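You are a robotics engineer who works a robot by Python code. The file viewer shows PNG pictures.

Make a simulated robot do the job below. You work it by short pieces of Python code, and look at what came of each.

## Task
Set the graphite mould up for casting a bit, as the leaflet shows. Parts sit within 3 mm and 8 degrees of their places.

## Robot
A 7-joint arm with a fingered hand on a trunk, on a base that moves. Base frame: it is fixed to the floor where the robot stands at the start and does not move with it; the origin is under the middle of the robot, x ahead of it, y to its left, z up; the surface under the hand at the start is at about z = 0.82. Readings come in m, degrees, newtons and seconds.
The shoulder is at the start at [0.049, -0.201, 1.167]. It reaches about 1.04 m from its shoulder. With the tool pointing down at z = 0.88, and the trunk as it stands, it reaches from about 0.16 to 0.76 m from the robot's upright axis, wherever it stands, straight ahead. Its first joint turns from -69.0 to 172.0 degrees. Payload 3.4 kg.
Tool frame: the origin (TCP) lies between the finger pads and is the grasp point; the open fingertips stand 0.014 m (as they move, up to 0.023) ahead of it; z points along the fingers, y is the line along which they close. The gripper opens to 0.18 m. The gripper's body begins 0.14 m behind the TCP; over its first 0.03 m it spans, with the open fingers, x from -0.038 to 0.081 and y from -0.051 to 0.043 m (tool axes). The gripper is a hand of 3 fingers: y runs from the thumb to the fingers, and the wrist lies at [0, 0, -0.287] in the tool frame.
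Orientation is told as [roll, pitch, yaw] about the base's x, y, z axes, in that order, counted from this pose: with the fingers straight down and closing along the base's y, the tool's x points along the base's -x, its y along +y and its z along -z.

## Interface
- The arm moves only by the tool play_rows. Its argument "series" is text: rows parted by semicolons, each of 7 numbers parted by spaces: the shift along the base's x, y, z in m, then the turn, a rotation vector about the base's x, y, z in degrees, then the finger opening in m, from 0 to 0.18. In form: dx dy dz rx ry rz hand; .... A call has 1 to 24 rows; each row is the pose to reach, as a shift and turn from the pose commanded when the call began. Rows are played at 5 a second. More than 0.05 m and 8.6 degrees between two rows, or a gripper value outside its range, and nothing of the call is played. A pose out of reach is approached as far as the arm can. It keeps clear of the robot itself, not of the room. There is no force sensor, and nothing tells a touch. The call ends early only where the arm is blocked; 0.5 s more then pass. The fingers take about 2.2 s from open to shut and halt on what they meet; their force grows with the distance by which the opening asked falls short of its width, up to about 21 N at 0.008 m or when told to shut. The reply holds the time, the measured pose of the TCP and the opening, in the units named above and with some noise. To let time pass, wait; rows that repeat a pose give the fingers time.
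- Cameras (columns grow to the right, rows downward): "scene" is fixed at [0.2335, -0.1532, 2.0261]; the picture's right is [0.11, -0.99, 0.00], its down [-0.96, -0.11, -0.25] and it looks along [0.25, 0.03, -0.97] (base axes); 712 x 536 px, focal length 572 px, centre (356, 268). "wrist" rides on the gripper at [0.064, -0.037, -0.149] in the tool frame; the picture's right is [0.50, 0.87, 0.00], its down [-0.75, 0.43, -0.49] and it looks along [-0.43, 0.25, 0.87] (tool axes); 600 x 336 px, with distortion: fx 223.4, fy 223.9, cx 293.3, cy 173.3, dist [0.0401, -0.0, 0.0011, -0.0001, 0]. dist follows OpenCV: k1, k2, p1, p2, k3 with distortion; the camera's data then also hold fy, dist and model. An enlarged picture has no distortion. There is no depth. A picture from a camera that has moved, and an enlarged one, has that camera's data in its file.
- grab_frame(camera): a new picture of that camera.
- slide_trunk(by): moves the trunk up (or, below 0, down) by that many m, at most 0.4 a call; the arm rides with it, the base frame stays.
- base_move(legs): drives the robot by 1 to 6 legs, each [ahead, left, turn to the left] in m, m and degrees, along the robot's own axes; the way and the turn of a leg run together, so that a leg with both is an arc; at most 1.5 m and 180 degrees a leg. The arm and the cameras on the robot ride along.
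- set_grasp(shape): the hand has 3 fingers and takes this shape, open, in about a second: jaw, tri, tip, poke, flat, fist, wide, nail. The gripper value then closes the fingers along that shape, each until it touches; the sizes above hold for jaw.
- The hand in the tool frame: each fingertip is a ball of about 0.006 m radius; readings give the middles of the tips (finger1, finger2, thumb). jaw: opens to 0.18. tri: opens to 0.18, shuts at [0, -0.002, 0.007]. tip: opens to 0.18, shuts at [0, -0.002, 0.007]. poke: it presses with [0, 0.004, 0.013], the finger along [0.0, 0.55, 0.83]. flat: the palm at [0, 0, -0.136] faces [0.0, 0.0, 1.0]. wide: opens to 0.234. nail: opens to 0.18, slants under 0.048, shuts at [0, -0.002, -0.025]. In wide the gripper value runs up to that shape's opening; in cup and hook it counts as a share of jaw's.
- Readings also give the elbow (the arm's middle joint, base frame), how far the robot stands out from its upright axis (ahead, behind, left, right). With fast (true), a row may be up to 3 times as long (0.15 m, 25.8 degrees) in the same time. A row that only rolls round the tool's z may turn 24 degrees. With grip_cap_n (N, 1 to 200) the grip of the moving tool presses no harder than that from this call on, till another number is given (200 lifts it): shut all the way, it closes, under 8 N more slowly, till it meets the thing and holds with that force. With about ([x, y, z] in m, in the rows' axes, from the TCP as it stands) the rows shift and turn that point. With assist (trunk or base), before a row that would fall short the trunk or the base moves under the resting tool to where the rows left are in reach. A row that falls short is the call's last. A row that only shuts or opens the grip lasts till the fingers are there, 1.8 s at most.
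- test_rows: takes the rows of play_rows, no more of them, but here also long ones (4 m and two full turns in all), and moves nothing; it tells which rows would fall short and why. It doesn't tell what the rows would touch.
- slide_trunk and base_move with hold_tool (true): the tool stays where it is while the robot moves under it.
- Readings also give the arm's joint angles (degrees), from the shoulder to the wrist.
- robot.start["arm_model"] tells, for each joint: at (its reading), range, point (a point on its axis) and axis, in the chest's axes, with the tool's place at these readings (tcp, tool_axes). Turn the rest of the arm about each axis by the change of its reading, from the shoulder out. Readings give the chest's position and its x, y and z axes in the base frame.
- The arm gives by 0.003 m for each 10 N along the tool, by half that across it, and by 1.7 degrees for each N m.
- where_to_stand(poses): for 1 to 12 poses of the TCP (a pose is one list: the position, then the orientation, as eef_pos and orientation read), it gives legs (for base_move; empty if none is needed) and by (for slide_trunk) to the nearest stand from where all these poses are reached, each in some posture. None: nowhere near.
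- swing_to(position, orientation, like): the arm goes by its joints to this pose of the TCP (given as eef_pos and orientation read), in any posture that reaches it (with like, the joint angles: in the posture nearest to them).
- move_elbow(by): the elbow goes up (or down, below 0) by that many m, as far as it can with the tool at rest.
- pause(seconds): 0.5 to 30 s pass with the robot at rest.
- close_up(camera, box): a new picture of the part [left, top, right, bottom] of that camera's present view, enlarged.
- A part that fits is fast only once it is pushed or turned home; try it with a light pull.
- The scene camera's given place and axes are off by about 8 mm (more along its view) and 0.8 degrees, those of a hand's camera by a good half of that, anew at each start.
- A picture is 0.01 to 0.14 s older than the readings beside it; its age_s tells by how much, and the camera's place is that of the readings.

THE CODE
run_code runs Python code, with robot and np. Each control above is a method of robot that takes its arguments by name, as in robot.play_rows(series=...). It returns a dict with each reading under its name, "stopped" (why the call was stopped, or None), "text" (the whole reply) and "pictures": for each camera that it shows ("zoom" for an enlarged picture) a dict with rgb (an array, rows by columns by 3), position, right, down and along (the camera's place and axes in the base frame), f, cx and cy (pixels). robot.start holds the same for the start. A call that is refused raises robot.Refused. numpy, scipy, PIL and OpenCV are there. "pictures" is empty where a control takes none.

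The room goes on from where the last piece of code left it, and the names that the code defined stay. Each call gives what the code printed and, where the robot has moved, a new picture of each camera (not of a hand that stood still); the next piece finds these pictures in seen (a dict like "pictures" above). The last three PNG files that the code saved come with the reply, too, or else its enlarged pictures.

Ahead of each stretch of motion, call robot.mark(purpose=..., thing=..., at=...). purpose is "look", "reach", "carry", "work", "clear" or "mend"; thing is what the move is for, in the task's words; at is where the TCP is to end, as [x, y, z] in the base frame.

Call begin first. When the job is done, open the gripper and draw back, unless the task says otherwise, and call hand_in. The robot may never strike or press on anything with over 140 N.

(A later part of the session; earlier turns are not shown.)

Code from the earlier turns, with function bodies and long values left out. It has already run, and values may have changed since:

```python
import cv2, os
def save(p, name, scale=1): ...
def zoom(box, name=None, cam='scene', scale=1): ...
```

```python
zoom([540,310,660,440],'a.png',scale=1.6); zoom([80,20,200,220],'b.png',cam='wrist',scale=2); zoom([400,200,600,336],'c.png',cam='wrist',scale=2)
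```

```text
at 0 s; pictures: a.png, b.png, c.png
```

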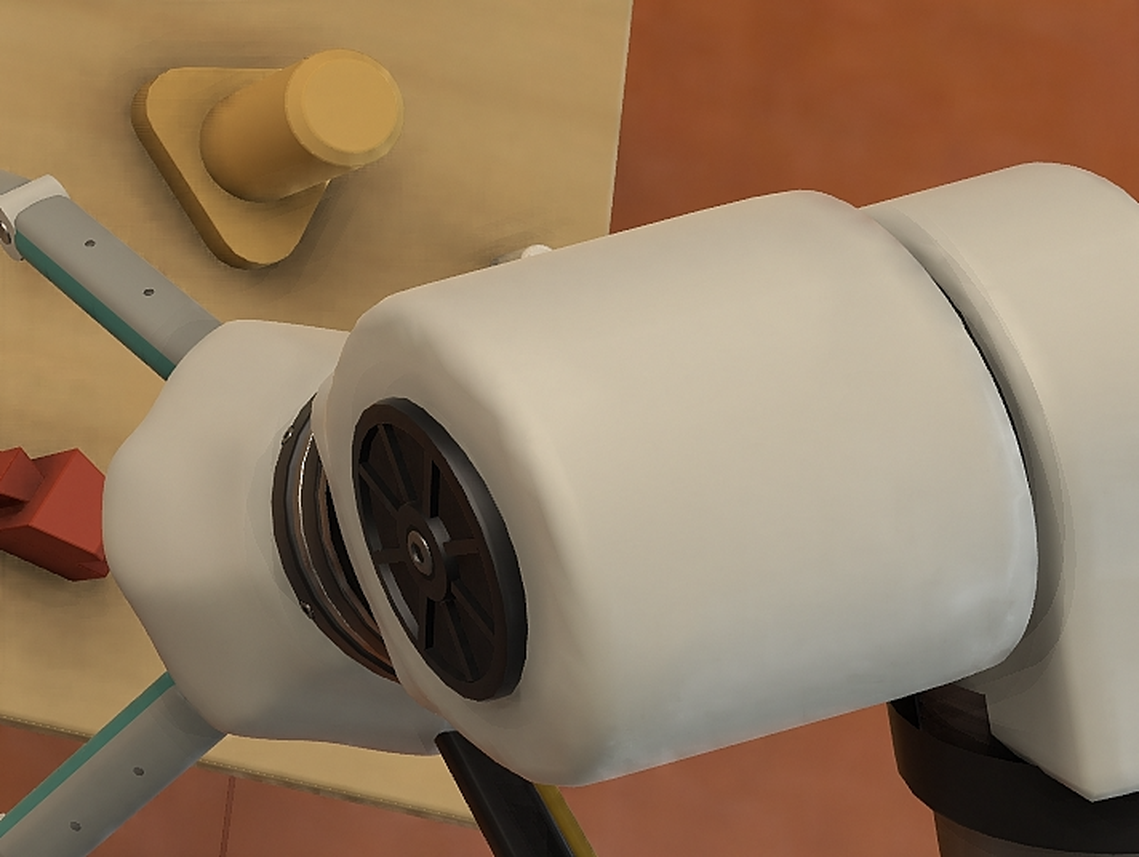

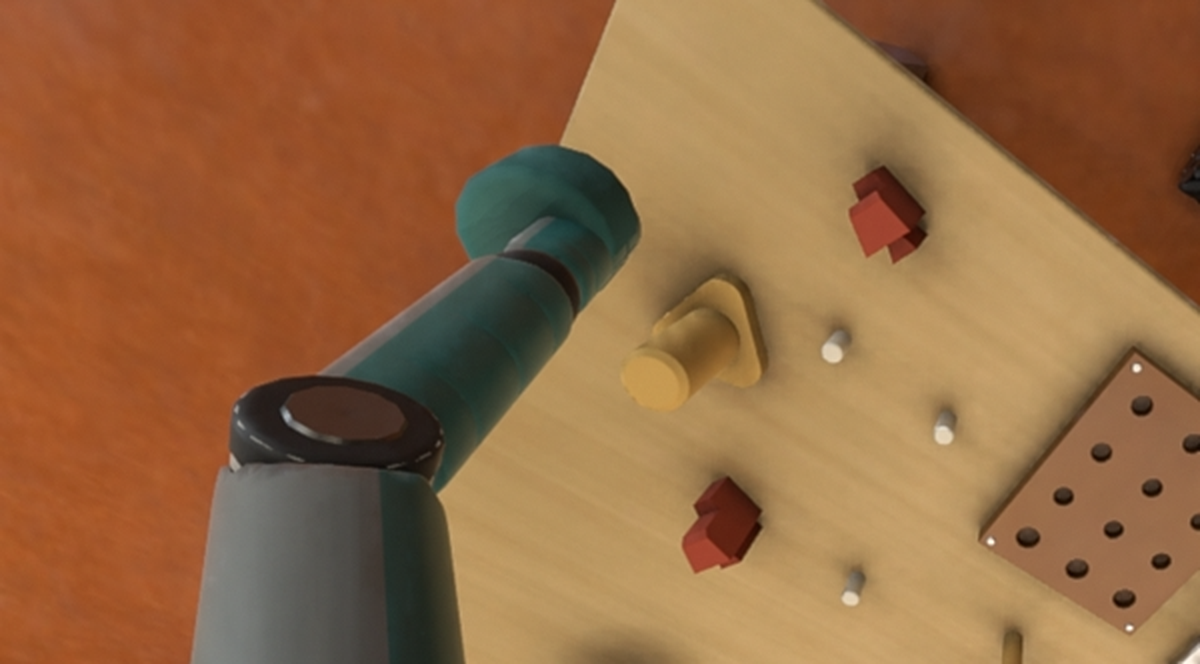

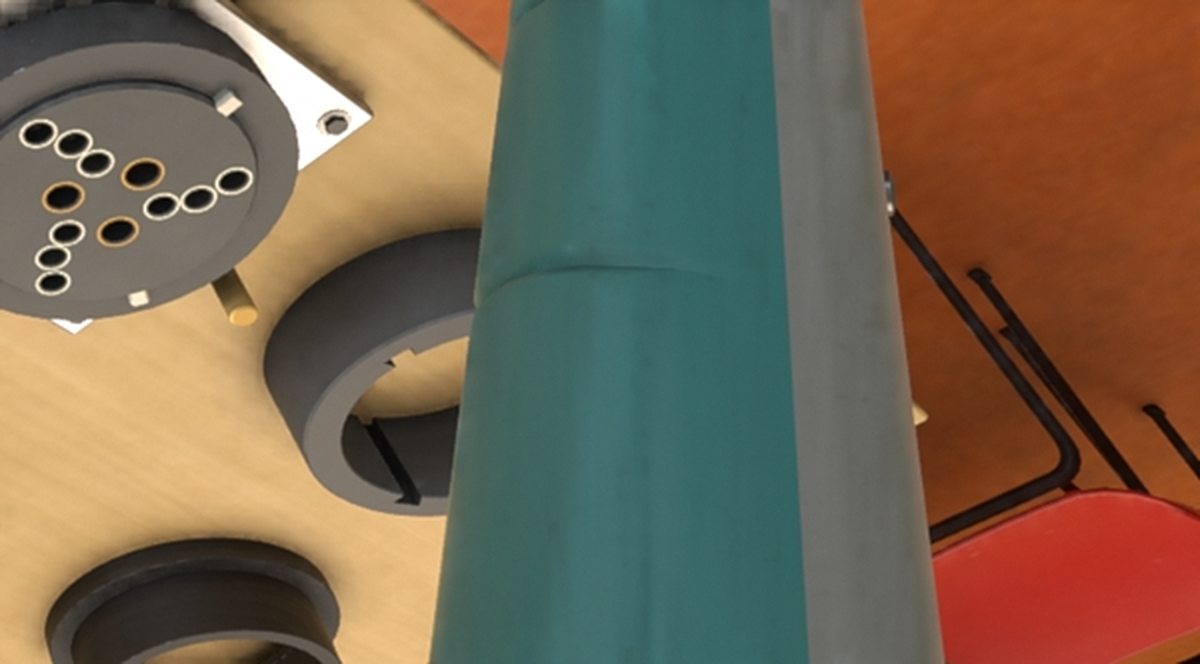

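```python
from scipy.spatial.transform import Rotation as Rot
np.set_printoptions(precision=4, suppress=True, linewidth=160)
S0=robot.start['pictures']['scene']; W0=robot.start['pictures']['wrist']
def camR(p): return np.array([p['right'],p['down'],p['along']]).T
def ray(p,u,v):
    if 'dist' in p and p.get('dist') is not None:
        K=np.array([[p['f'],0,p['cx']],[0,p.get('fy',p['f']),p['cy']],[0,0,1]])
        x,y=cv2.undistortPoints(np.array([[[u,v]]],float),K,np.array(p['dist'],float))[0,0]
    else: x,y=(u-p['cx'])/p['f'],(v-p['cy'])/p.get('fy',p['f'])
    d=camR(p)@np.array([x,y,1.]); return np.array(p['position']),d/np.linalg.norm(d)
def onz(p,u,v,z):
    o,d=ray(p,u,v); return o+d*(z-o[2])/d[2]
def tri(rays):
    A=np.zeros((3,3));b=np.zeros(3)
    for o,d in rays:
        M=np.eye(3)-np.outer(d,d);A+=M;b+=M@o
    x=np.linalg.solve(A,b); return x,[np.linalg.norm((np.eye(3)-np.outer(d,d))@(x-o)) for o,d in rays]
pts={'w1':((321.5,211),(336,266)),'w2':((358.7,224.5),(318.5,251)),'w3':((453.7,207),(244.5,240)),'w4':((483.4,263),(238,199)),'w5':((479.8,331.5),(265,151.5)),'w6':((344.5,364),(388.5,173)),'w7':((387,372.5),(360.5,153)),
'y1':((342.8,218.4),(328,264)),'y2':((424,258),(285.5,224)),'y3':((250,268),(409,262)),'mc':((306,288),(380,241))}
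for k,(a,b) in pts.items():
    print(k,onz(S0,*a,0.85),tri([ray(S0,*a),ray(W0,*b)]))
for k,a,z in [('ring',(164,263),.87),('funnel',(150,123),.88),('steel',(535,170),.88),('core',(566,325),.89),('r1',(403,224),.87),('r2',(534,269),.87),('r3',(524,385),.87),('w9',(596,345),.85),('tabFL',(0,305),.82),('tabFR',(585,434),.82),('tabBR',(627,143),.82),('tabBL',(100,40),.82),('leafL',(241,149),.82),('leafR',(414,207),.82)]:
    print(k,onz(S0,*a,z))
print(onz(W0,233,127,.85))
```

```text
w1 [ 0.6532 -0.0315  0.85  ] (array([ 0.6735, -0.0392,  0.8326]), [np.float64(0.016614623611264832), np.float64(0.016614623611264843)])
w2 [ 0.6313 -0.1153  0.85  ] (array([ 0.6483, -0.1233,  0.8334]), [np.float64(0.013746031936444785), np.float64(0.013746031936444905)])
w3 [ 0.6939 -0.3169  0.85  ] (array([ 0.7051, -0.3307,  0.8454]), [np.float64(0.015345581138568069), np.float64(0.015345581138568026)])
w4 [ 0.5746 -0.3882  0.85  ] (array([ 0.5845, -0.4021,  0.8468]), [np.float64(0.0151987549085202), np.float64(0.015198754908520054)])
w5 [ 0.4276 -0.3888  0.85  ] (array([ 0.4412, -0.4026,  0.8321]), [np.float64(0.01439820157698683), np.float64(0.014398201576986947)])
w6 [ 0.3311 -0.119   0.85  ] (array([ 0.3452, -0.121 ,  0.8228]), [np.float64(0.012059253970944333), np.float64(0.01205925397094436)])
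w7 [ 0.3236 -0.2065  0.85  ] (array([ 0.3377, -0.2111,  0.819 ]), [np.float64(0.01211643047596101), np.float64(0.012116430475960978)])
y1 [ 0.6414 -0.0795  0.85  ] (array([ 0.6506, -0.09  ,  0.8621]), [np.float64(0.01612977427680843), np.float64(0.016129774276808576)])
y2 [ 0.5718 -0.2618  0.85  ] (array([ 0.5781, -0.271 ,  0.8674]), [np.float64(0.015142553847250351), np.float64(0.015142553847250445)])
y3 [0.5095 0.1033 0.85  ] (array([0.5212, 0.0936, 0.8668]), [np.float64(0.01660610391034741), np.float64(0.01660610391034739)])
mc [ 0.4794 -0.0204  0.85  ] (array([ 0.4935, -0.0314,  0.8717]), [np.float64(0.02026883146710864), np.float64(0.020268831467108558)])
ring [0.4958 0.2793 0.87  ]
funnel [0.8056 0.3679 0.88  ]
steel [ 0.7862 -0.4818  0.88  ]
core [ 0.4529 -0.5512  0.89  ]
r1 [ 0.6359 -0.2095  0.87  ]
r2 [ 0.5674 -0.4897  0.87  ]
r3 [ 0.3275 -0.4777  0.87  ]
w9 [ 0.4259 -0.6271  0.85  ]
tabFL [0.3771 0.6289 0.82  ]
tabFR [ 0.2475 -0.6181  0.82  ]
tabBR [ 0.9057 -0.7076  0.82  ]
tabBL [1.0409 0.5598 0.82  ]
leafL [0.7935 0.1743 0.82  ]
leafR [ 0.6959 -0.2329  0.82  ]
[ 0.4286 -0.4957  0.85  ]
at 0 s; pictures: none, as the robot has not moved
```

```python
for i in range(4):
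    r=robot.grab_frame(camera='wrist'); p=r['pictures']['wrist']
    print(r['text'][:300] if i==0 else '', list(r.keys()) if i==0 else '', p['position'],p['along'],p['right'])
z=zoom([250,200,340,300],'a.png',cam='wrist',scale=2); print({k:v for k,v in z.items() if k!='rgb'})
z=zoom([400,50,500,120],'b.png',cam='wrist',scale=2); print({k:v for k,v in z.items() if k!='rgb'})
z=zoom([470,420,550,480],'c.png',scale=1.6); print({k:v for k,v in z.items() if k!='rgb'})
```

```text
taken ['stopped', 'text', 'taken', 'pictures'] [ 0.24   -0.4605  1.3026] [ 0.4257  0.2469 -0.8705] [-0.501   0.8654  0.0005]
  [ 0.24   -0.4605  1.3026] [ 0.4257  0.2469 -0.8705] [-0.501   0.8654  0.0005]
  [ 0.24   -0.4605  1.3026] [ 0.4257  0.2469 -0.8705] [-0.501   0.8654  0.0005]
  [ 0.24   -0.4605  1.3026] [ 0.4257  0.2469 -0.8705] [-0.501   0.8654  0.0005]
{'position': array([ 0.24  , -0.4605,  1.3026]), 'right': array([-0.501 ,  0.8654,  0.0005]), 'down': array([0.7535, 0.4359, 0.4922]), 'along': array([ 0.4257,  0.2469, -0.8705]), 'f': 756.2, 'cx': 294.1, 'cy': -90.0, 'age_s': 0.038}
{'position': array([ 0.24  , -0.4605,  1.3026]), 'right': array([-0.501 ,  0.8654,  0.0005]), 'down': array([0.7535, 0.4359, 0.4922]), 'along': array([ 0.4257,  0.2469, -0.8705]), 'f': 1072.8, 'cx': -431.8, 'cy': 580.0, 'age_s': 0.038}
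{'position': array([ 0.2335, -0.1532,  2.0261]), 'right': array([ 0.1094, -0.994 ,  0.    ]), 'down': array([-0.9627, -0.106 , -0.249 ]), 'along': array([ 0.2475,  0.0272, -0.9685]), 'f': 5095.6, 'cx': -1014.6, 'cy': -1351.8, 'age_s': 0.103}
at 0 s; pictures: a.png, b.png, c.png
```

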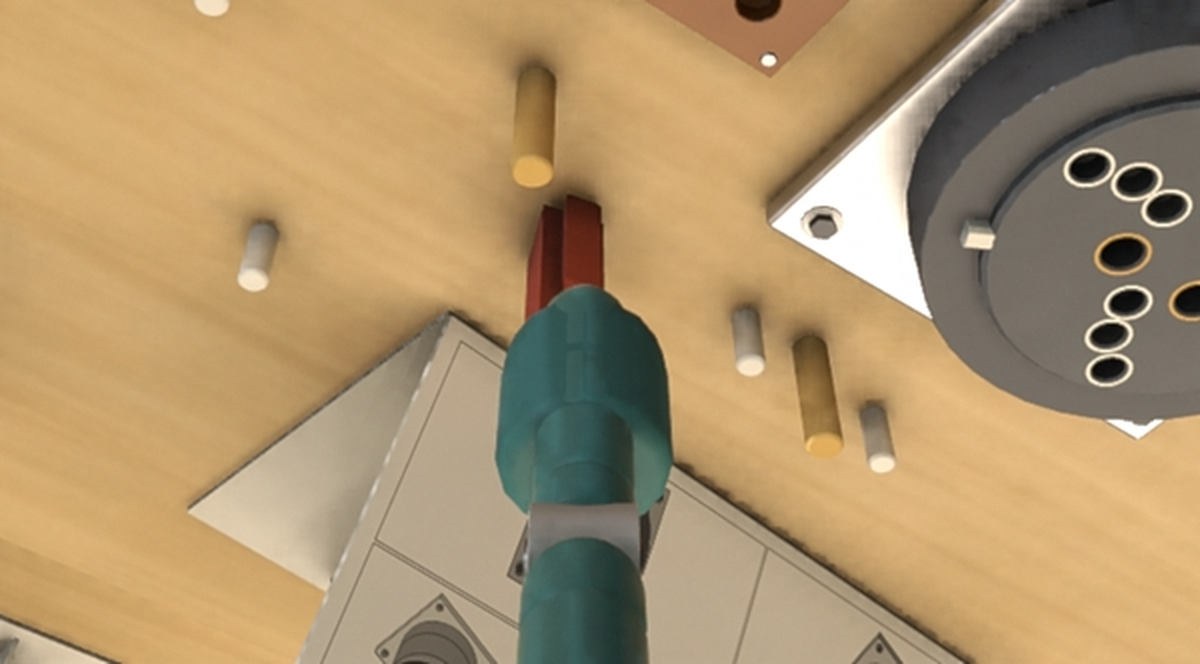

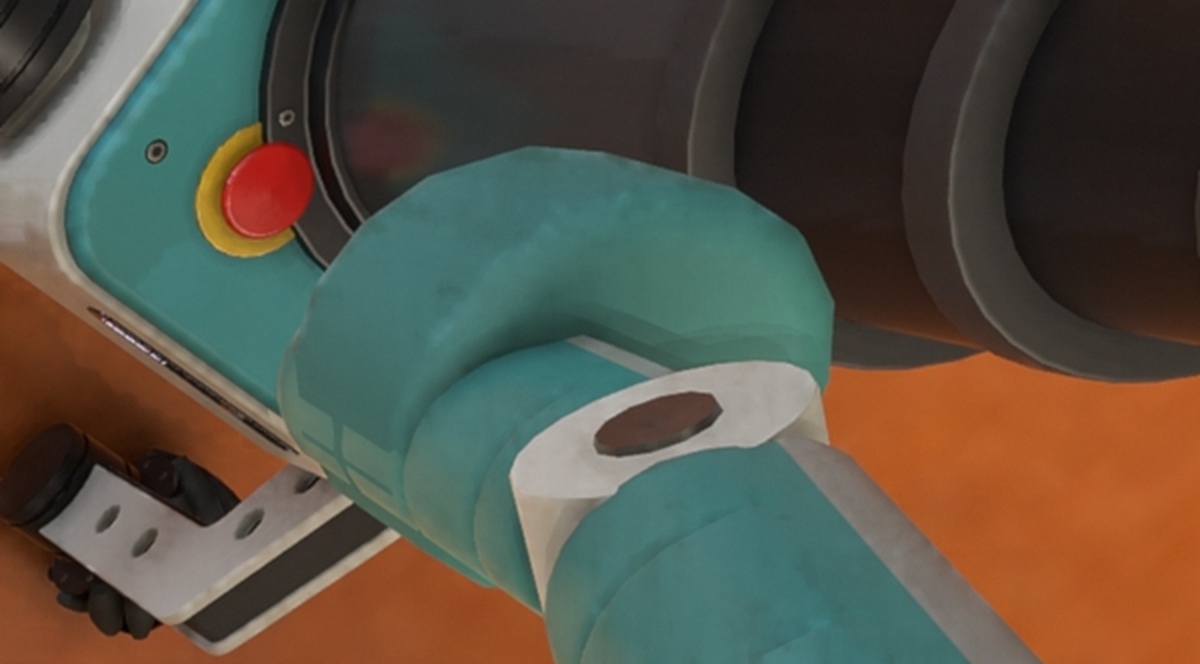

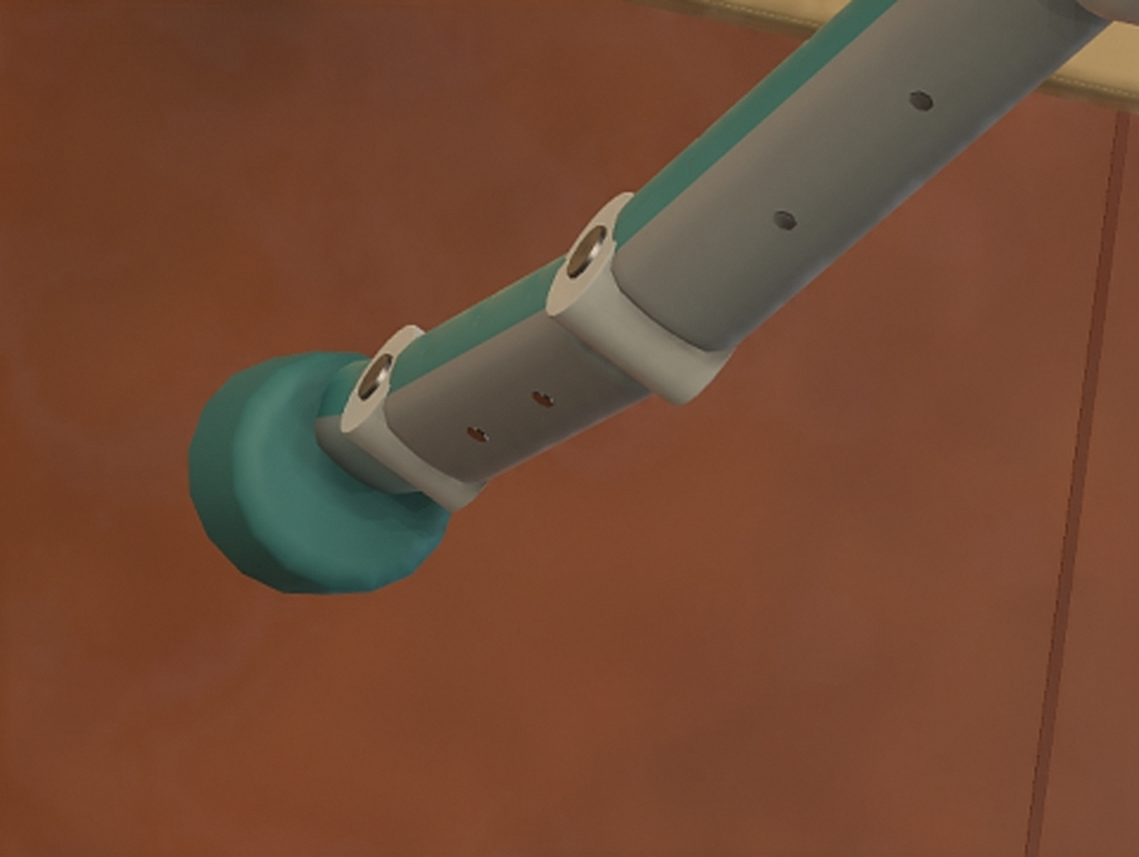

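```python
import time, pickle
from scipy.optimize import least_squares
from scipy import ndimage as ndi
def proj(p,X,R=None,o=None):
    X=np.atleast_2d(X); R=camR(p) if R is None else R; o=np.array(p['position']) if o is None else o
    c=(X-o)@R; x=c[:,0]/c[:,2]; y=c[:,1]/c[:,2]
    if p.get('dist') is not None:
        k1,k2,p1,p2,k3=p['dist']; r2=x*x+y*y; s=1+k1*r2+k2*r2**2+k3*r2**3
        x,y=x*s+2*p1*x*y+p2*(r2+2*x*x), y*s+p1*(r2+2*y*y)+2*p2*x*y
    return np.c_[p['f']*x+p['cx'],p.get('fy',p['f'])*y+p['cy']]
def topview(p,c,z,half,res=0.0002,R=None,o=None):
    n=int(2*half/res); i,j=np.mgrid[0:n,0:n]
    X=np.c_[(c[0]+half-(i+.5)*res).ravel(),(c[1]+half-(j+.5)*res).ravel(),np.full(n*n,z)]
    uv=proj(p,X,R,o).astype(np.float32).reshape(n,n,2)
    return cv2.remap(p['rgb'],uv[...,0]-PO,uv[...,1]-PO,cv2.INTER_CUBIC)
PO=0.5
t=time.time()
zm=zoom([247,243,365,332]); print(time.time()-t,{k:v for k,v in zm.items() if k!='rgb'})
save(topview(zm,(0.475,-0.02),0.865,0.1),'a.png')
zw=zoom([335,210,435,266],cam='wrist'); print({k:v for k,v in zw.items() if k!='rgb'})
save(topview(zw,(0.5,-0.02),0.865,0.1),'b.png')
```

```text
0.7411808967590332 {'position': array([ 0.2335, -0.1532,  2.0261]), 'right': array([ 0.1094, -0.994 ,  0.    ]), 'down': array([-0.9627, -0.106 , -0.249 ]), 'along': array([ 0.2475,  0.0272, -0.9685]), 'f': 3448.1, 'cx': 657.1, 'cy': 150.6, 'age_s': 0.103}
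{'position': array([ 0.24  , -0.4605,  1.3026]), 'right': array([-0.501 ,  0.8654,  0.0005]), 'down': array([0.7535, 0.4359, 0.4922]), 'along': array([ 0.4257,  0.2469, -0.8705]), 'f': 1332.0, 'cx': -238.8, 'cy': -214.4, 'age_s': 0.038}
at 0 s; pictures: a.png, b.png
```

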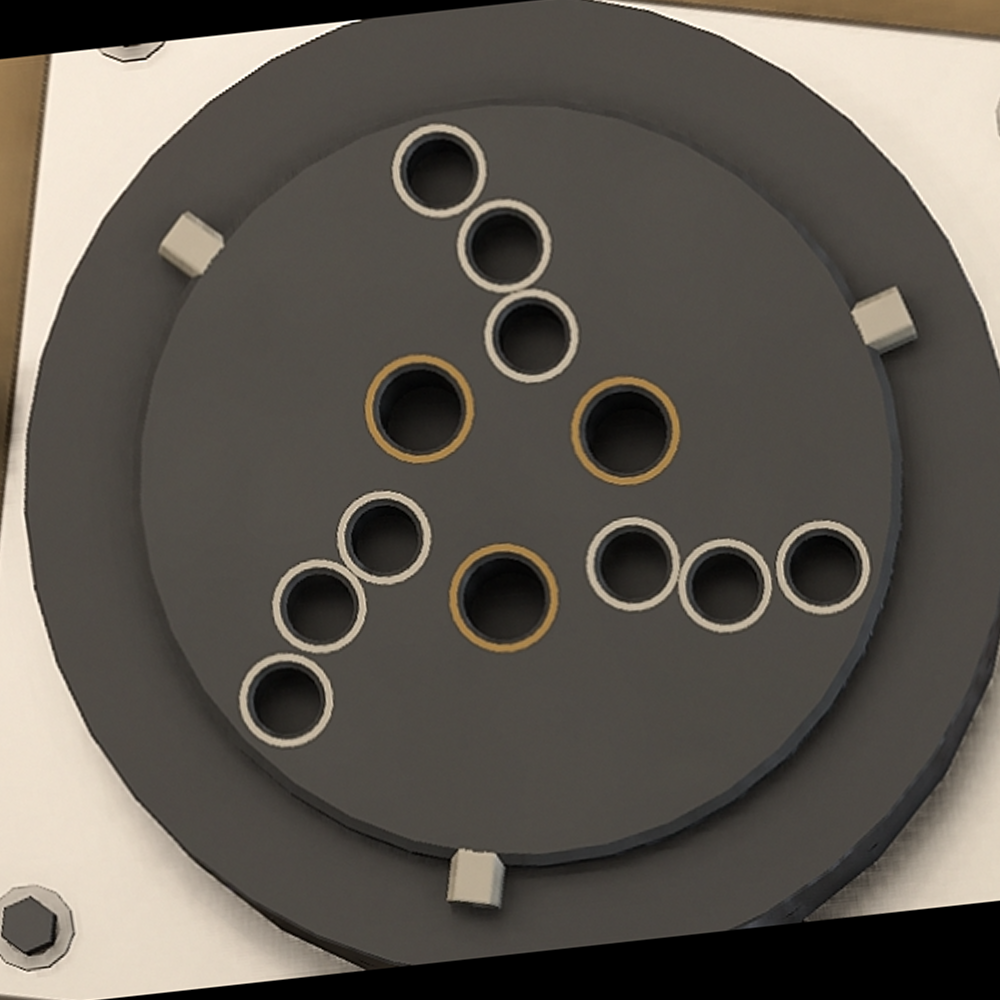

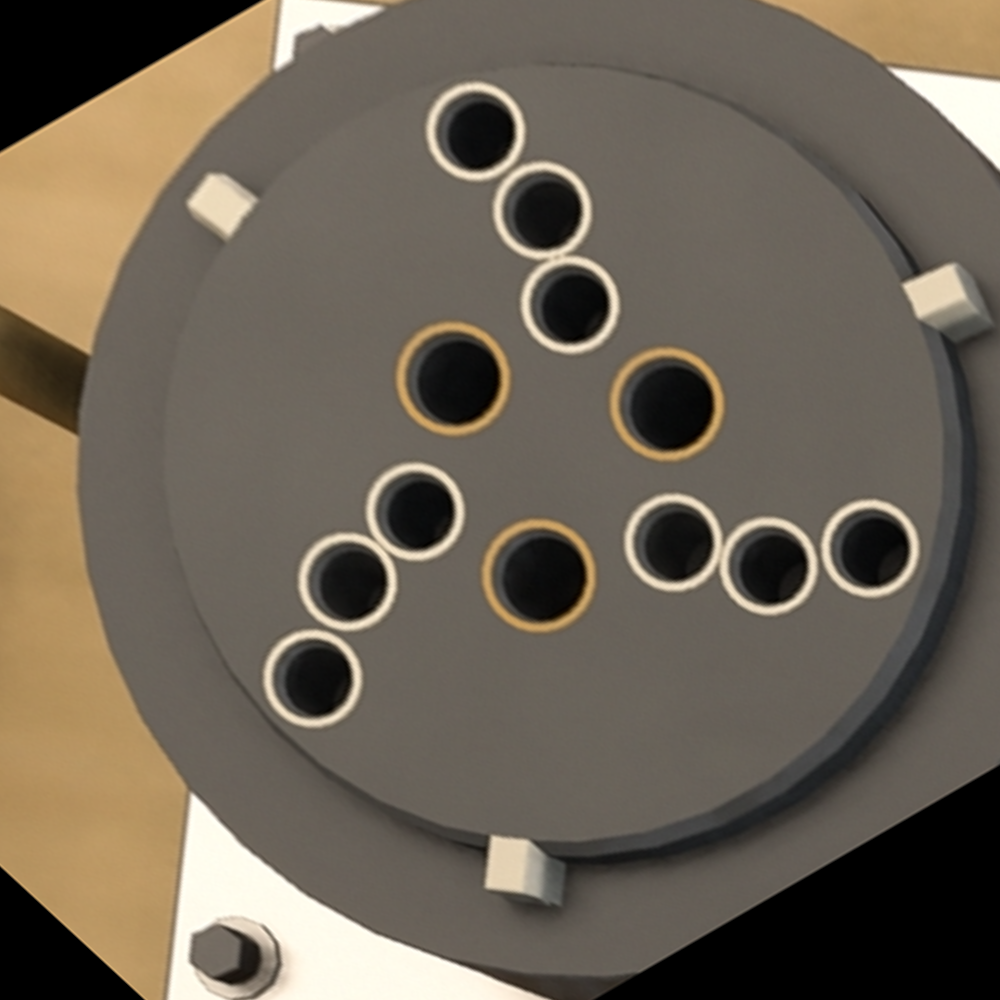

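```python
lib = r'''
def samp(p,X,R=None,o=None,ch=None):
    uv=proj(p,X.reshape(-1,3),R,o)-PO
    img=p['rgb'].astype(np.float32)
    g=img.mean(2) if ch is None else img@np.array(ch,np.float32)
    h,w=g.shape
    v=ndi.map_coordinates(g,[uv[:,1],uv[:,0]],order=1,mode='nearest')
    ok=(uv[:,0]>1)&(uv[:,0]<w-2)&(uv[:,1]>1)&(uv[:,1]<h-2)
    v[~ok]=np.nan
    return v.reshape(X.shape[:-1])
def circfit(P,r0=None,sc=0.0001):
    c0=P.mean(0) 
    A=np.c_[2*P,np.ones(len(P))]; s=np.linalg.lstsq(A,(P**2).sum(1),rcond=None)[0]; c0=s[:2]; rr=np.sqrt(max(s[2]+c0@c0,1e-8))
    if r0 is None: f=lambda x:np.linalg.norm(P-x[:2],axis=1)-x[2]; x0=[*c0,rr]
    else: f=lambda x:np.linalg.norm(P-x[:2],axis=1)-r0; x0=[*c0]
    s=least_squares(f,x0,loss='soft_l1',f_scale=sc,x_scale=0.001); s=least_squares(f,s.x,loss='cauchy',f_scale=sc,x_scale=0.001)
    e=f(s.x); return s.x[:2],(s.x[2] if r0 is None else r0),e
def fitc(p,c,r,mode,win=0.0015,R=None,o=None,ch=None,ang=None,n=72,iters=3,fixr=False,sm=0.00012,sc=0.0001):
    """circle in the horizontal plane z=c[2]; mode ridge / out (brighter outside) / in (brighter inside) / abs"""
    c=np.array(c,float); th=np.linspace(0,2*np.pi,n,endpoint=False) if ang is None else np.radians(ang)
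    for it in range(iters):
        st=0.00003 if win<0.003 else 0.00006
        rs=np.arange(r-win,r+win,st)
        X=np.stack([c[0]+np.cos(th)[:,None]*rs,c[1]+np.sin(th)[:,None]*rs,np.full((len(th),len(rs)),c[2])],-1)
        V=samp(p,X,R,o,ch); ok=~np.isnan(V).any(1)
        if ok.sum()<8: return None
        V=V[ok]; t=th[ok]
        if mode=='ridge': G=ndi.gaussian_filter1d(V,0.0004/st,axis=1,mode='nearest')
        else:
            G=ndi.gaussian_filter1d(V,sm/st,axis=1,order=1,mode='nearest')
            G={'out':G,'in':-G,'abs':abs(G)}[mode]
        k=G.argmax(1); rr=rs[k]
        P=np.c_[c[0]+np.cos(t)*rr,c[1]+np.sin(t)*rr]
        cc,r2,e=circfit(P,r if fixr else None,sc); c[:2]=cc; r=r2; win=max(win*0.7,0.0007)
        if not(0.001<r<0.2): return None
    return dict(c=c,r=r,inl=float((abs(e)<2.5*sc).sum()/len(th)),rms=float(np.sqrt(np.median(e**2))),P=P,e=e)
def camdir(p,X,R=None,o=None):
    R=camR(p) if R is None else R; o=np.array(p['position']) if o is None else o
    c=(np.array(X)-o)@R; return c[:2]/c[2]
'''
exec(lib)
def tv2w(c,z,half,res,u,v): return np.array([c[0]+half-v*res,c[1]+half-u*res,z])
names=['A3','A2','A1','B1','B2','B3','C1','C2','C3','YA','YB','YC']
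sp=[(439,171),(504,246),(531,336),(633,564),(725,586),(823,567),(384,538),(320,606),(286,700),(626,431),(504,598),(419,409)]
wp=[(475,131),(542,211),(570,304),(673,542),(769,566),(871,548),(415,511),(348,581),(313,678),(667,404),(539,576),(453,379)]
OBS={'scene':{},'w0':{}}
for n,a,b in zip(names,sp,wp):
    r0=0.0086 if n[0]!='Y' else 0.0101
    f=fitc(zm,tv2w((0.475,-0.02),0.865,0.1,0.0002,*a),r0,'ridge',win=0.001)
    g=fitc(zw,tv2w((0.5,-0.02),0.865,0.1,0.0002,*b),r0,'ridge',win=0.001)
    OBS['scene'][n]=camdir(zm,f['c']); OBS['w0'][n]=camdir(zw,g['c'])
    print(n,f['c'],round(f['r'],5),f['inl'],round(f['rms'],6),'|',g['c'],round(g['r'],5),g['inl'],round(g['rms'],6))
zr=zoom([352,285,470,382]); save(topview(zr,(0.40,-0.25),0.83,0.11),'a.png')
zrw=zoom([270,122,375,215],cam='wrist'); save(topview(zrw,(0.41,-0.27),0.83,0.11),'b.png')
```

```text
A3 [ 0.5409 -0.0078  0.865 ] 0.0086 1.0 3.6e-05 | [ 0.5737 -0.0152  0.865 ] 0.00899 1.0 4.5e-05
A2 [ 0.5258 -0.0208  0.865 ] 0.0086 1.0 4.6e-05 | [ 0.5578 -0.0285  0.865 ] 0.00896 0.9861111111111112 4.2e-05
A1 [ 0.5078 -0.0263  0.865 ] 0.00861 1.0 4.3e-05 | [ 0.5391 -0.034   0.865 ] 0.00896 0.9861111111111112 5.8e-05
B1 [ 0.4622 -0.0466  0.865 ] 0.00862 1.0 4.9e-05 | [ 0.4915 -0.0547  0.865 ] 0.00894 1.0 3.4e-05
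B2 [ 0.4579 -0.065   0.865 ] 0.00862 1.0 3.9e-05 | [ 0.4868 -0.0737  0.865 ] 0.00894 1.0 5.2e-05
B3 [ 0.4615 -0.0846  0.865 ] 0.00862 0.9861111111111112 5.2e-05 | [ 0.4903 -0.094   0.865 ] 0.00894 1.0 2.7e-05
C1 [0.4675 0.0032 0.865 ] 0.00863 0.9166666666666666 7.9e-05 | [ 0.4976 -0.0031  0.865 ] 0.00894 1.0 2.7e-05
C2 [0.4537 0.0161 0.865 ] 0.00863 0.9722222222222222 5.3e-05 | [0.4836 0.0104 0.865 ] 0.00897 1.0 4.3e-05
C3 [0.435  0.0227 0.865 ] 0.00863 0.9861111111111112 5e-05 | [0.4643 0.0175 0.865 ] 0.00896 1.0 4.7e-05
YA [ 0.4888 -0.0451  0.865 ] 0.01011 0.9722222222222222 5.6e-05 | [ 0.5191 -0.0534  0.865 ] 0.01051 1.0 5.7e-05
YB [ 0.4554 -0.0208  0.865 ] 0.0101 1.0 5.4e-05 | [ 0.4848 -0.0278  0.865 ] 0.0105 1.0 4.9e-05
YC [ 0.4932 -0.0039  0.865 ] 0.01011 0.9722222222222222 5.5e-05 | [ 0.5242 -0.0107  0.865 ] 0.01052 1.0 6.3e-05
at 0 s; pictures: a.png, b.png
```

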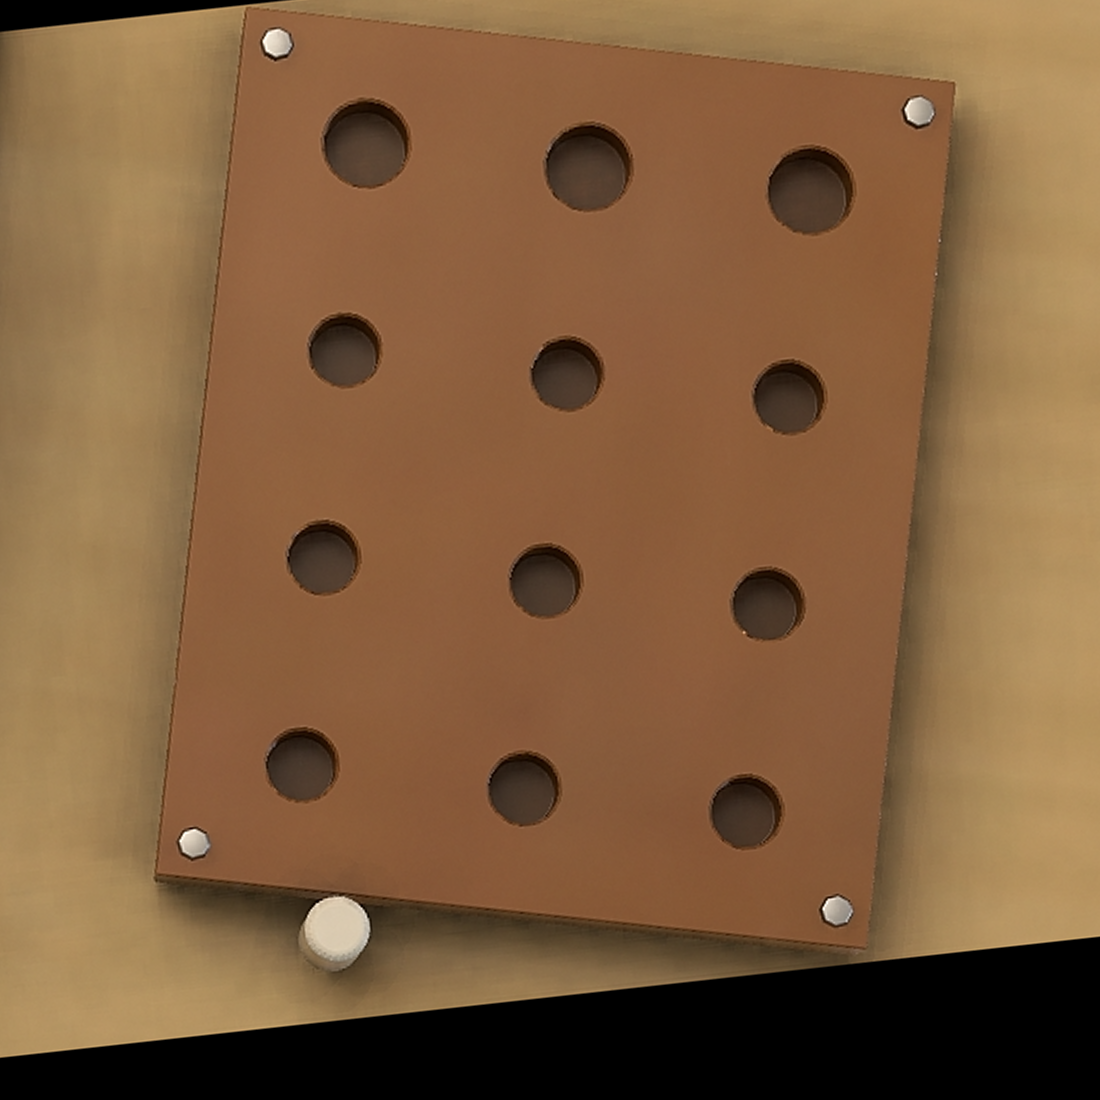

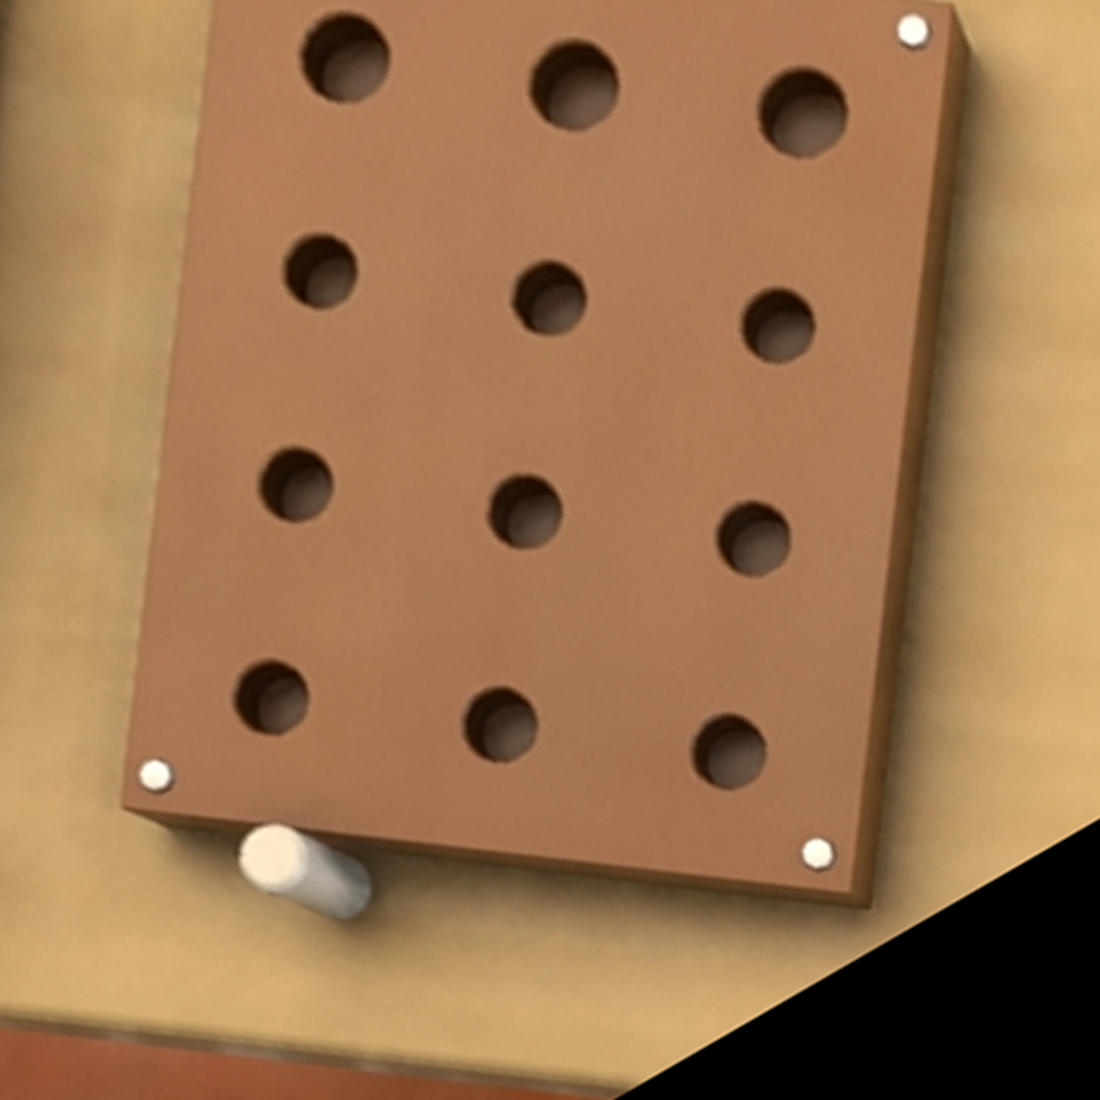

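```python
rs=[(366,143),(589,167),(811,190),(345,350),(567,374),(789,397),(324,557),(546,581),(768,604),(302,765),(524,788),(746,812)]
rw=[(345,57),(574,85),(803,112),(321,271),(549,298),(778,325),(296,484),(525,512),(754,539),(271,697),(500,724),(729,751)]
for i,(a,b) in enumerate(zip(rs,rw)):
    r0=0.0089 if i<3 else 0.0074; n='R%d'%i
    f=fitc(zr,tv2w((0.40,-0.25),0.83,0.11,0.0002,*a),r0,'out',win=0.0007,ch=[1,0,0])
    g=fitc(zrw,tv2w((0.41,-0.27),0.83,0.11,0.0002,*b),r0,'out',win=0.001,ch=[1,0,0])
    OBS['scene'][n]=camdir(zr,f['c']); OBS['w0'][n]=camdir(zrw,g['c'])
    print(n,f['c'],round(f['r'],5),round(f['inl'],2),round(f['rms'],6),'|',g['c'],round(g['r'],5),round(g['inl'],2),round(g['rms'],6))
def zat(cam,uv,s=6):
    W,H=(712,536) if cam=='scene' else (600,336)
    w,h=W/s,H/s; l=min(max(uv[0]-w/2,0),W-w); t=min(max(uv[1]-h/2,0),H-h)
    return zoom([int(round(l)),int(round(t)),int(round(l))+int(w),int(round(t))+int(h)],cam=cam)
tiles=[]
for k,(a,b) in pts.items():
    if k=='mc': continue
    zz=0.85 if k[0]=='w' else 0.87
    row=[]
    for cam,p0,uv,key in (('scene',S0,a,'scene'),('wrist',W0,b,'w0')):
        z=zat(cam,uv); c=onz(p0,*uv,zz)
        row.append(topview(z,c,zz,0.02,0.0002))
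    tiles.append(np.vstack(row))
save(np.hstack(tiles),'a.png')
```

```text
R0 [ 0.4809 -0.2132  0.83  ] 0.00864 0.85 0.000103 | [ 0.5083 -0.2292  0.83  ] 0.00886 0.89 0.0001
R1 [ 0.4762 -0.2577  0.83  ] 0.00863 0.82 7.4e-05 | [ 0.5027 -0.275   0.83  ] 0.00886 0.82 0.000118
R2 [ 0.4716 -0.3021  0.83  ] 0.00856 0.81 0.000116 | [ 0.4972 -0.3207  0.83  ] 0.0089 0.92 7.7e-05
R3 [ 0.4399 -0.209   0.83  ] 0.00757 0.67 7.1e-05 | [ 0.4657 -0.2243  0.83  ] 0.00725 0.9 9.3e-05
R4 [ 0.4348 -0.2534  0.83  ] 0.00716 0.78 0.000129 | [ 0.4602 -0.27    0.83  ] 0.00738 0.78 9e-05
R5 [ 0.4302 -0.2978  0.83  ] 0.00709 0.74 0.000119 | [ 0.4547 -0.3158  0.83  ] 0.00737 0.89 7.6e-05
R6 [ 0.3981 -0.2047  0.83  ] 0.00718 0.74 0.000117 | [ 0.4229 -0.2194  0.83  ] 0.00733 0.88 0.000101
R7 [ 0.3934 -0.249   0.83  ] 0.00713 0.85 0.000109 | [ 0.4175 -0.2651  0.83  ] 0.0074 0.79 0.000135
R8 [ 0.389  -0.2935  0.83  ] 0.00699 0.78 6.6e-05 | [ 0.412  -0.3108  0.83  ] 0.00738 0.9 0.000102
R9 [ 0.3571 -0.2006  0.83  ] 0.00733 0.58 0.000164 | [ 0.3804 -0.2145  0.83  ] 0.00734 0.88 0.000112
R10 [ 0.3519 -0.2448  0.83  ] 0.00716 0.81 0.000106 | [ 0.3749 -0.2603  0.83  ] 0.00737 0.88 0.000133
R11 [ 0.3475 -0.2892  0.83  ] 0.00699 0.83 7e-05 | [ 0.3694 -0.306   0.83  ] 0.00738 0.83 0.000117
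at 0 s; pictures: a.png
```

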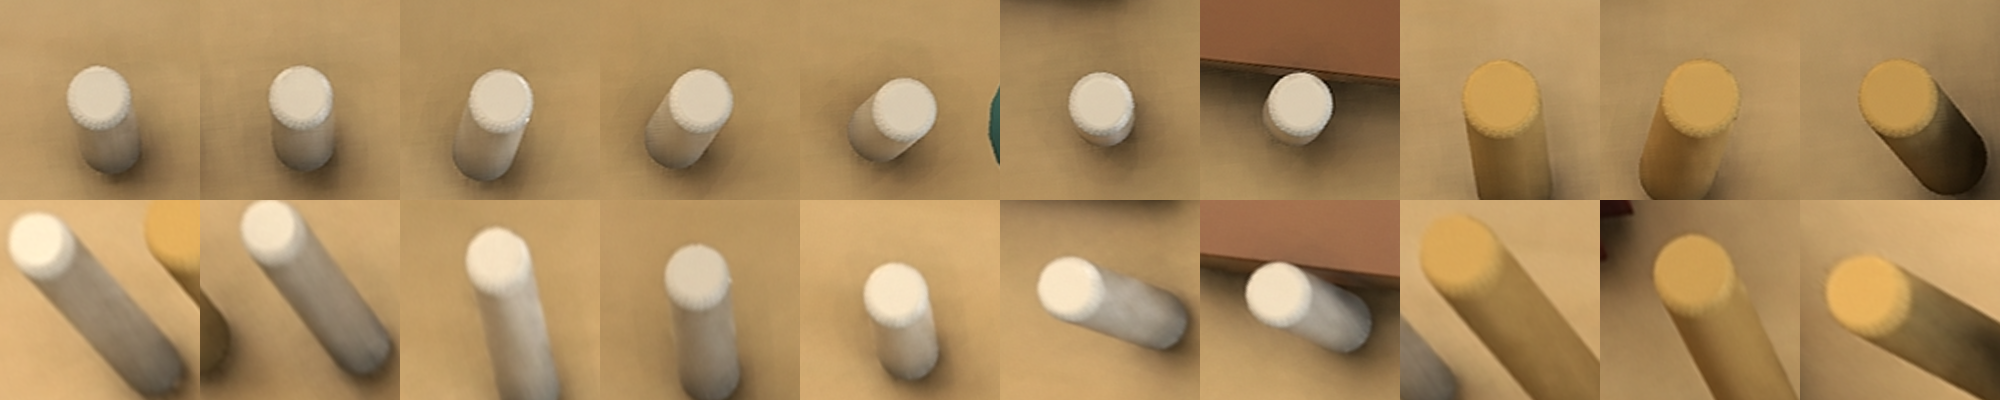

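```python
cs=[(99,97),(301,97),(501,101),(701,100),(905,109),(1101,104),(1301,103),(1501,98),(1702,98),(1897,97)]
cw=[(41,245),(273,232),(498,260),(697,277),(896,294),(1070,288),(1278,294),(1459,254),(1694,274),(1868,296)]
i=0
for k,(a,b) in pts.items():
    if k=='mc': continue
    zz=0.85 if k[0]=='w' else 0.87; out=[]
    for cam,p0,uv,key,cc in (('scene',S0,a,'scene',(cs[i][0]-200*i,cs[i][1])),('wrist',W0,b,'w0',(cw[i][0]-200*i,cw[i][1]-200))):
        z=zat(cam,uv); c=onz(p0,*uv,zz); c=tv2w(c,zz,0.02,0.0002,*cc)
        if k[0]=='w': f=fitc(z,c,0.0063,'in',win=0.0009,ch=[0,0,1],sc=0.00015)
        else: f=fitc(z,c,0.0078,'in',win=0.0009,ch=[1,0,-1],sc=0.00015)
        OBS[key][k]=camdir(z,f['c']); out+=[f['c'],f['c'][:2]-c[:2],round(f['r'],5),round(f['inl'],2)]
    print(k,*out); i+=1
ba = r'''
def eul2R(o):
    return Rot.from_euler('xyz',o,degrees=True).as_matrix()@np.diag([-1.,1,-1])
def R2eul(R): return Rot.from_matrix(R@np.diag([-1.,1,-1])).as_euler('xyz',degrees=True)
def orth(R):
    U,_,V=np.linalg.svd(R); return U@V
def grp(n):
    if n[0] in 'ABCY' and len(n)==2: return 'm'
    if n[0]=='R': return 'r'
    if n[0]=='w': return 'w'
    if n[0]=='y': return 'y'
    return n
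def lsig(n): return {'m':0.00007,'r':0.00018,'w':0.0002,'y':0.0003}.get(grp(n),0.0003)
def rv(v): return Rot.from_rotvec(v).as_matrix()
def runBA(sp=0.0004,sr=0.1,verbose=True,keys=None):
    global LM,CAL,VP,BAS
    vk=[k for k in VIEWS if keys is None or k in keys]
    names=sorted({n for k in vk+['scene'] for n in OBS[k]})
    groups=sorted({grp(n) for n in names})
    ni={n:i for i,n in enumerate(names)}; gi=np.array([groups.index(grp(n)) for n in names])
    z0=[np.mean([LM[n][2] for n in names if grp(n)==g]) for g in groups]
    x0=np.r_[CAL['s'],CAL['w'],np.concatenate([VP.get(k,np.zeros(6)) for k in vk]),np.array([LM[n][:2] for n in names]).ravel(),z0]
    nv=len(vk); a=12+6*nv; b=a+2*len(names)
    D={}
    for k in vk+['scene']:
        ns=list(OBS[k]); D[k]=(np.array([ni[n] for n in ns],int),np.array([OBS[k][n] for n in ns]).reshape(-1,2),np.array([lsig(n) for n in ns]))
    def res(x,parts=False):
        L=np.c_[x[a:b].reshape(-1,2),x[b:][gi]]; out={}
        for j,k in enumerate(vk+['scene']):
            if k=='scene': R,o=scam(x[:6])
            else: R,o=wcam(VIEWS[k],x[6:12],x[12+6*j:18+6*j])
            idx,ob,sg=D[k]; c=(L[idx]-o)@R
            out[k]=((c[:,:2]/c[:,2:]-ob)*c[:,2:]/sg[:,None])
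        if parts: return out
        pv=x[12:a].reshape(-1,6)
        return np.r_[np.concatenate([v.ravel() for v in out.values()]),x[:3]/0.008,x[3:6]/np.radians(0.8),x[6:9]/0.004,x[9:12]/np.radians(0.5),(pv[:,:3]/sp).ravel(),(pv[:,3:]/np.radians(sr)).ravel()]
    s=least_squares(res,x0,x_scale=0.001,loss='soft_l1',f_scale=2.5); x=s.x
    CAL={'s':x[:6],'w':x[6:12]}
    for j,k in enumerate(vk): VP[k]=x[12+6*j:18+6*j]
    L=np.c_[x[a:b].reshape(-1,2),x[b:][gi]]
    for n in names: LM[n]=L[ni[n]]
    cov=np.linalg.pinv(s.jac.T@s.jac); sd=np.sqrt(np.diag(cov)); BAS=dict(res=res(x,True),sd=sd)
    if verbose:
        print('cost',round(s.cost,1),'n',len(s.fun)-len(x))
        print('scene',x[:3]*1e3,np.degrees(x[3:6]),'sd',sd[:3]*1e3); print('wrist',x[6:9]*1e3,np.degrees(x[9:12]),'sd',sd[6:9]*1e3,np.degrees(sd[9:12]))
        print('z',{g:(round(x[b+i],4),round(sd[b+i]*1e3,2)) for i,g in enumerate(groups)})
        for k in (vk+['scene'])[-7:]:
            print(k,len(OBS[k]),'rms',round(float(np.sqrt(np.mean(BAS['res'][k]**2))),2), *(() if k=='scene' else (VP[k][:3]*1e3,np.degrees(VP[k][3:]))))
def scam(s=None):
    s=CAL['s'] if s is None else s
    return rv(s[3:])@RS0, np.array(S0['position'])+s[:3]
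def wcam(V,w=None,d=np.zeros(6)):
    """V: dict(R,o): camera as reported"""
    w=CAL['w'] if w is None else w
    Rt=V['R']@RM.T; pt=V['o']-Rt@PM
    Rt=rv(d[3:])@Rt; pt=pt+d[:3]
    return Rt@rv(w[3:])@RM, pt+Rt@(PM+w[:3])
def mkview(p): return dict(R=orth(camR(p)),o=np.array(p['position'],float))
'''
exec(ba)
RS0=orth(camR(S0))
Rt0=eul2R(robot.start['orientation']); 
RM=Rt0.T@orth(camR(W0)); PM=Rt0.T@(np.array(W0['position'])-robot.start['eef_pos']); print(RM.T,PM, robot.start['orientation'],robot.start['eef_pos'])
VIEWS={'w0':mkview(W0)}; VP={}; CAL={'s':np.zeros(6),'w':np.zeros(6)}
LM={}
for n,d in OBS['scene'].items():
    zz={'m':.87,'r':.83,'w':.85,'y':.87}[grp(n)]; v=RS0@np.r_[d,1]; o=np.array(S0['position']); LM[n]=o+v*(zz-o[2])/v[2]
runBA()
for n in LM: print(n,LM[n])
```

```text
w1 [ 0.6536 -0.0313  0.85  ] [-0.0002  0.    ] 0.00631 0.97 [ 0.6839 -0.0497  0.85  ] [-0.0002 -0.0001] 0.0065 0.83
w2 [ 0.6317 -0.1155  0.85  ] [-0.0001 -0.    ] 0.00634 0.99 [ 0.6601 -0.1358  0.85  ] [0. 0.] 0.00643 0.78
w3 [ 0.6936 -0.3171  0.85  ] [-0.0001 -0.    ] 0.00633 0.97 [ 0.7207 -0.3428  0.85  ] [-0.0002 -0.0001] 0.00646 0.92
w4 [ 0.5744 -0.3884  0.85  ] [-0.0002  0.    ] 0.00635 0.97 [ 0.5976 -0.4137  0.85  ] [-0.0001 -0.    ] 0.00648 1.0
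w5 [ 0.4256 -0.3897  0.85  ] [-0.0002  0.0001] 0.00635 0.94 [ 0.4459 -0.4129  0.85  ] [-0.0002  0.    ] 0.00641 0.97
w6 [ 0.3303 -0.1192  0.85  ] [ 0. -0.] 0.00634 0.99 [ 0.3526 -0.1365  0.85  ] [-0.0002 -0.0002] 0.00648 0.88
w7 [ 0.3227 -0.2066  0.85  ] [-0.0003  0.0001] 0.00638 0.97 [ 0.3437 -0.2254  0.85  ] [-0.0001 -0.0002] 0.00648 1.0
y1 [ 0.6352 -0.0808  0.87  ] [0.0004 0.0002] 0.00732 0.94 [ 0.6683 -0.0947  0.87  ] [0.0004 0.0005] 0.0074 0.93
y2 [ 0.5669 -0.26    0.87  ] [0.0005 0.0003] 0.00734 0.83 [ 0.595  -0.2792  0.87  ] [0.0004 0.0005] 0.00734 0.79
y3 [0.5052 0.0993 0.87  ] [-0.0001 -0.0003] 0.00778 0.99 [0.5364 0.0918 0.87  ] [ 0.     -0.0003] 0.00818 0.85
[[ 0.501   0.8654  0.0013]
 [-0.7518  0.4359 -0.4948]
 [-0.4288  0.2469  0.869 ]] [ 0.0625 -0.0366 -0.1467] [0.0, 0.2, 0.0] [0.302, -0.4239, 1.1557]
cost 7.0 n 64
scene [ 4.8505 -7.0598  1.8661] [-0.7267 -0.5718 -0.4297] sd [4.6793 5.432  7.6863]
wrist [1.1848 1.6882 0.4688] [ 0.3343  0.1534 -0.2644] sd [3.703  3.8013 3.9623] [0.1176 0.1161 0.4282]
z {'m': (np.float64(0.8795), np.float64(7.55)), 'r': (np.float64(0.8435), np.float64(7.93)), 'w': (np.float64(0.8544), np.float64(7.81)), 'y': (np.float64(0.8804), np.float64(7.55))}
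w0 34 rms 0.28 [-0.0118  0.0166 -0.0046] [-0.0154  0.0039  0.0088]
scene 34 rms 0.27
A3 [ 0.5552 -0.0333  0.8795]
A2 [ 0.5402 -0.046   0.8795]
A1 [ 0.5223 -0.0513  0.8795]
B1 [ 0.4769 -0.0711  0.8795]
B2 [ 0.4726 -0.0892  0.8795]
B3 [ 0.4761 -0.1086  0.8795]
C1 [ 0.4824 -0.0219  0.8795]
C2 [ 0.4689 -0.009   0.8795]
C3 [ 0.4503 -0.0024  0.8795]
YA [ 0.5034 -0.0698  0.8795]
YB [ 0.4704 -0.0455  0.8795]
YC [ 0.5079 -0.0291  0.8795]
R0 [ 0.4955 -0.2369  0.8435]
R1 [ 0.4906 -0.281   0.8435]
R2 [ 0.4857 -0.3252  0.8435]
R3 [ 0.4546 -0.2323  0.8435]
R4 [ 0.4494 -0.2764  0.8435]
R5 [ 0.4445 -0.3205  0.8435]
R6 [ 0.4131 -0.2277  0.8435]
R7 [ 0.4082 -0.2717  0.8435]
R8 [ 0.4034 -0.3159  0.8435]
R9 [ 0.3723 -0.2232  0.8435]
R10 [ 0.367  -0.2672  0.8435]
R11 [ 0.3622 -0.3114  0.8435]
w1 [ 0.6711 -0.0564  0.8544]
w2 [ 0.6489 -0.1405  0.8544]
w3 [ 0.7106 -0.3433  0.8544]
w4 [ 0.5902 -0.4137  0.8544]
w5 [ 0.4407 -0.4136  0.8544]
w6 [ 0.3469 -0.142   0.8544]
w7 [ 0.3387 -0.2293  0.8544]
y1 [ 0.6502 -0.1057  0.8804]
y2 [ 0.5813 -0.2838  0.8804]
y3 [0.5213 0.0735 0.8804]
at 0 s; pictures: 072_zoom.png, 073_zoom.png, 074_zoom.png
```

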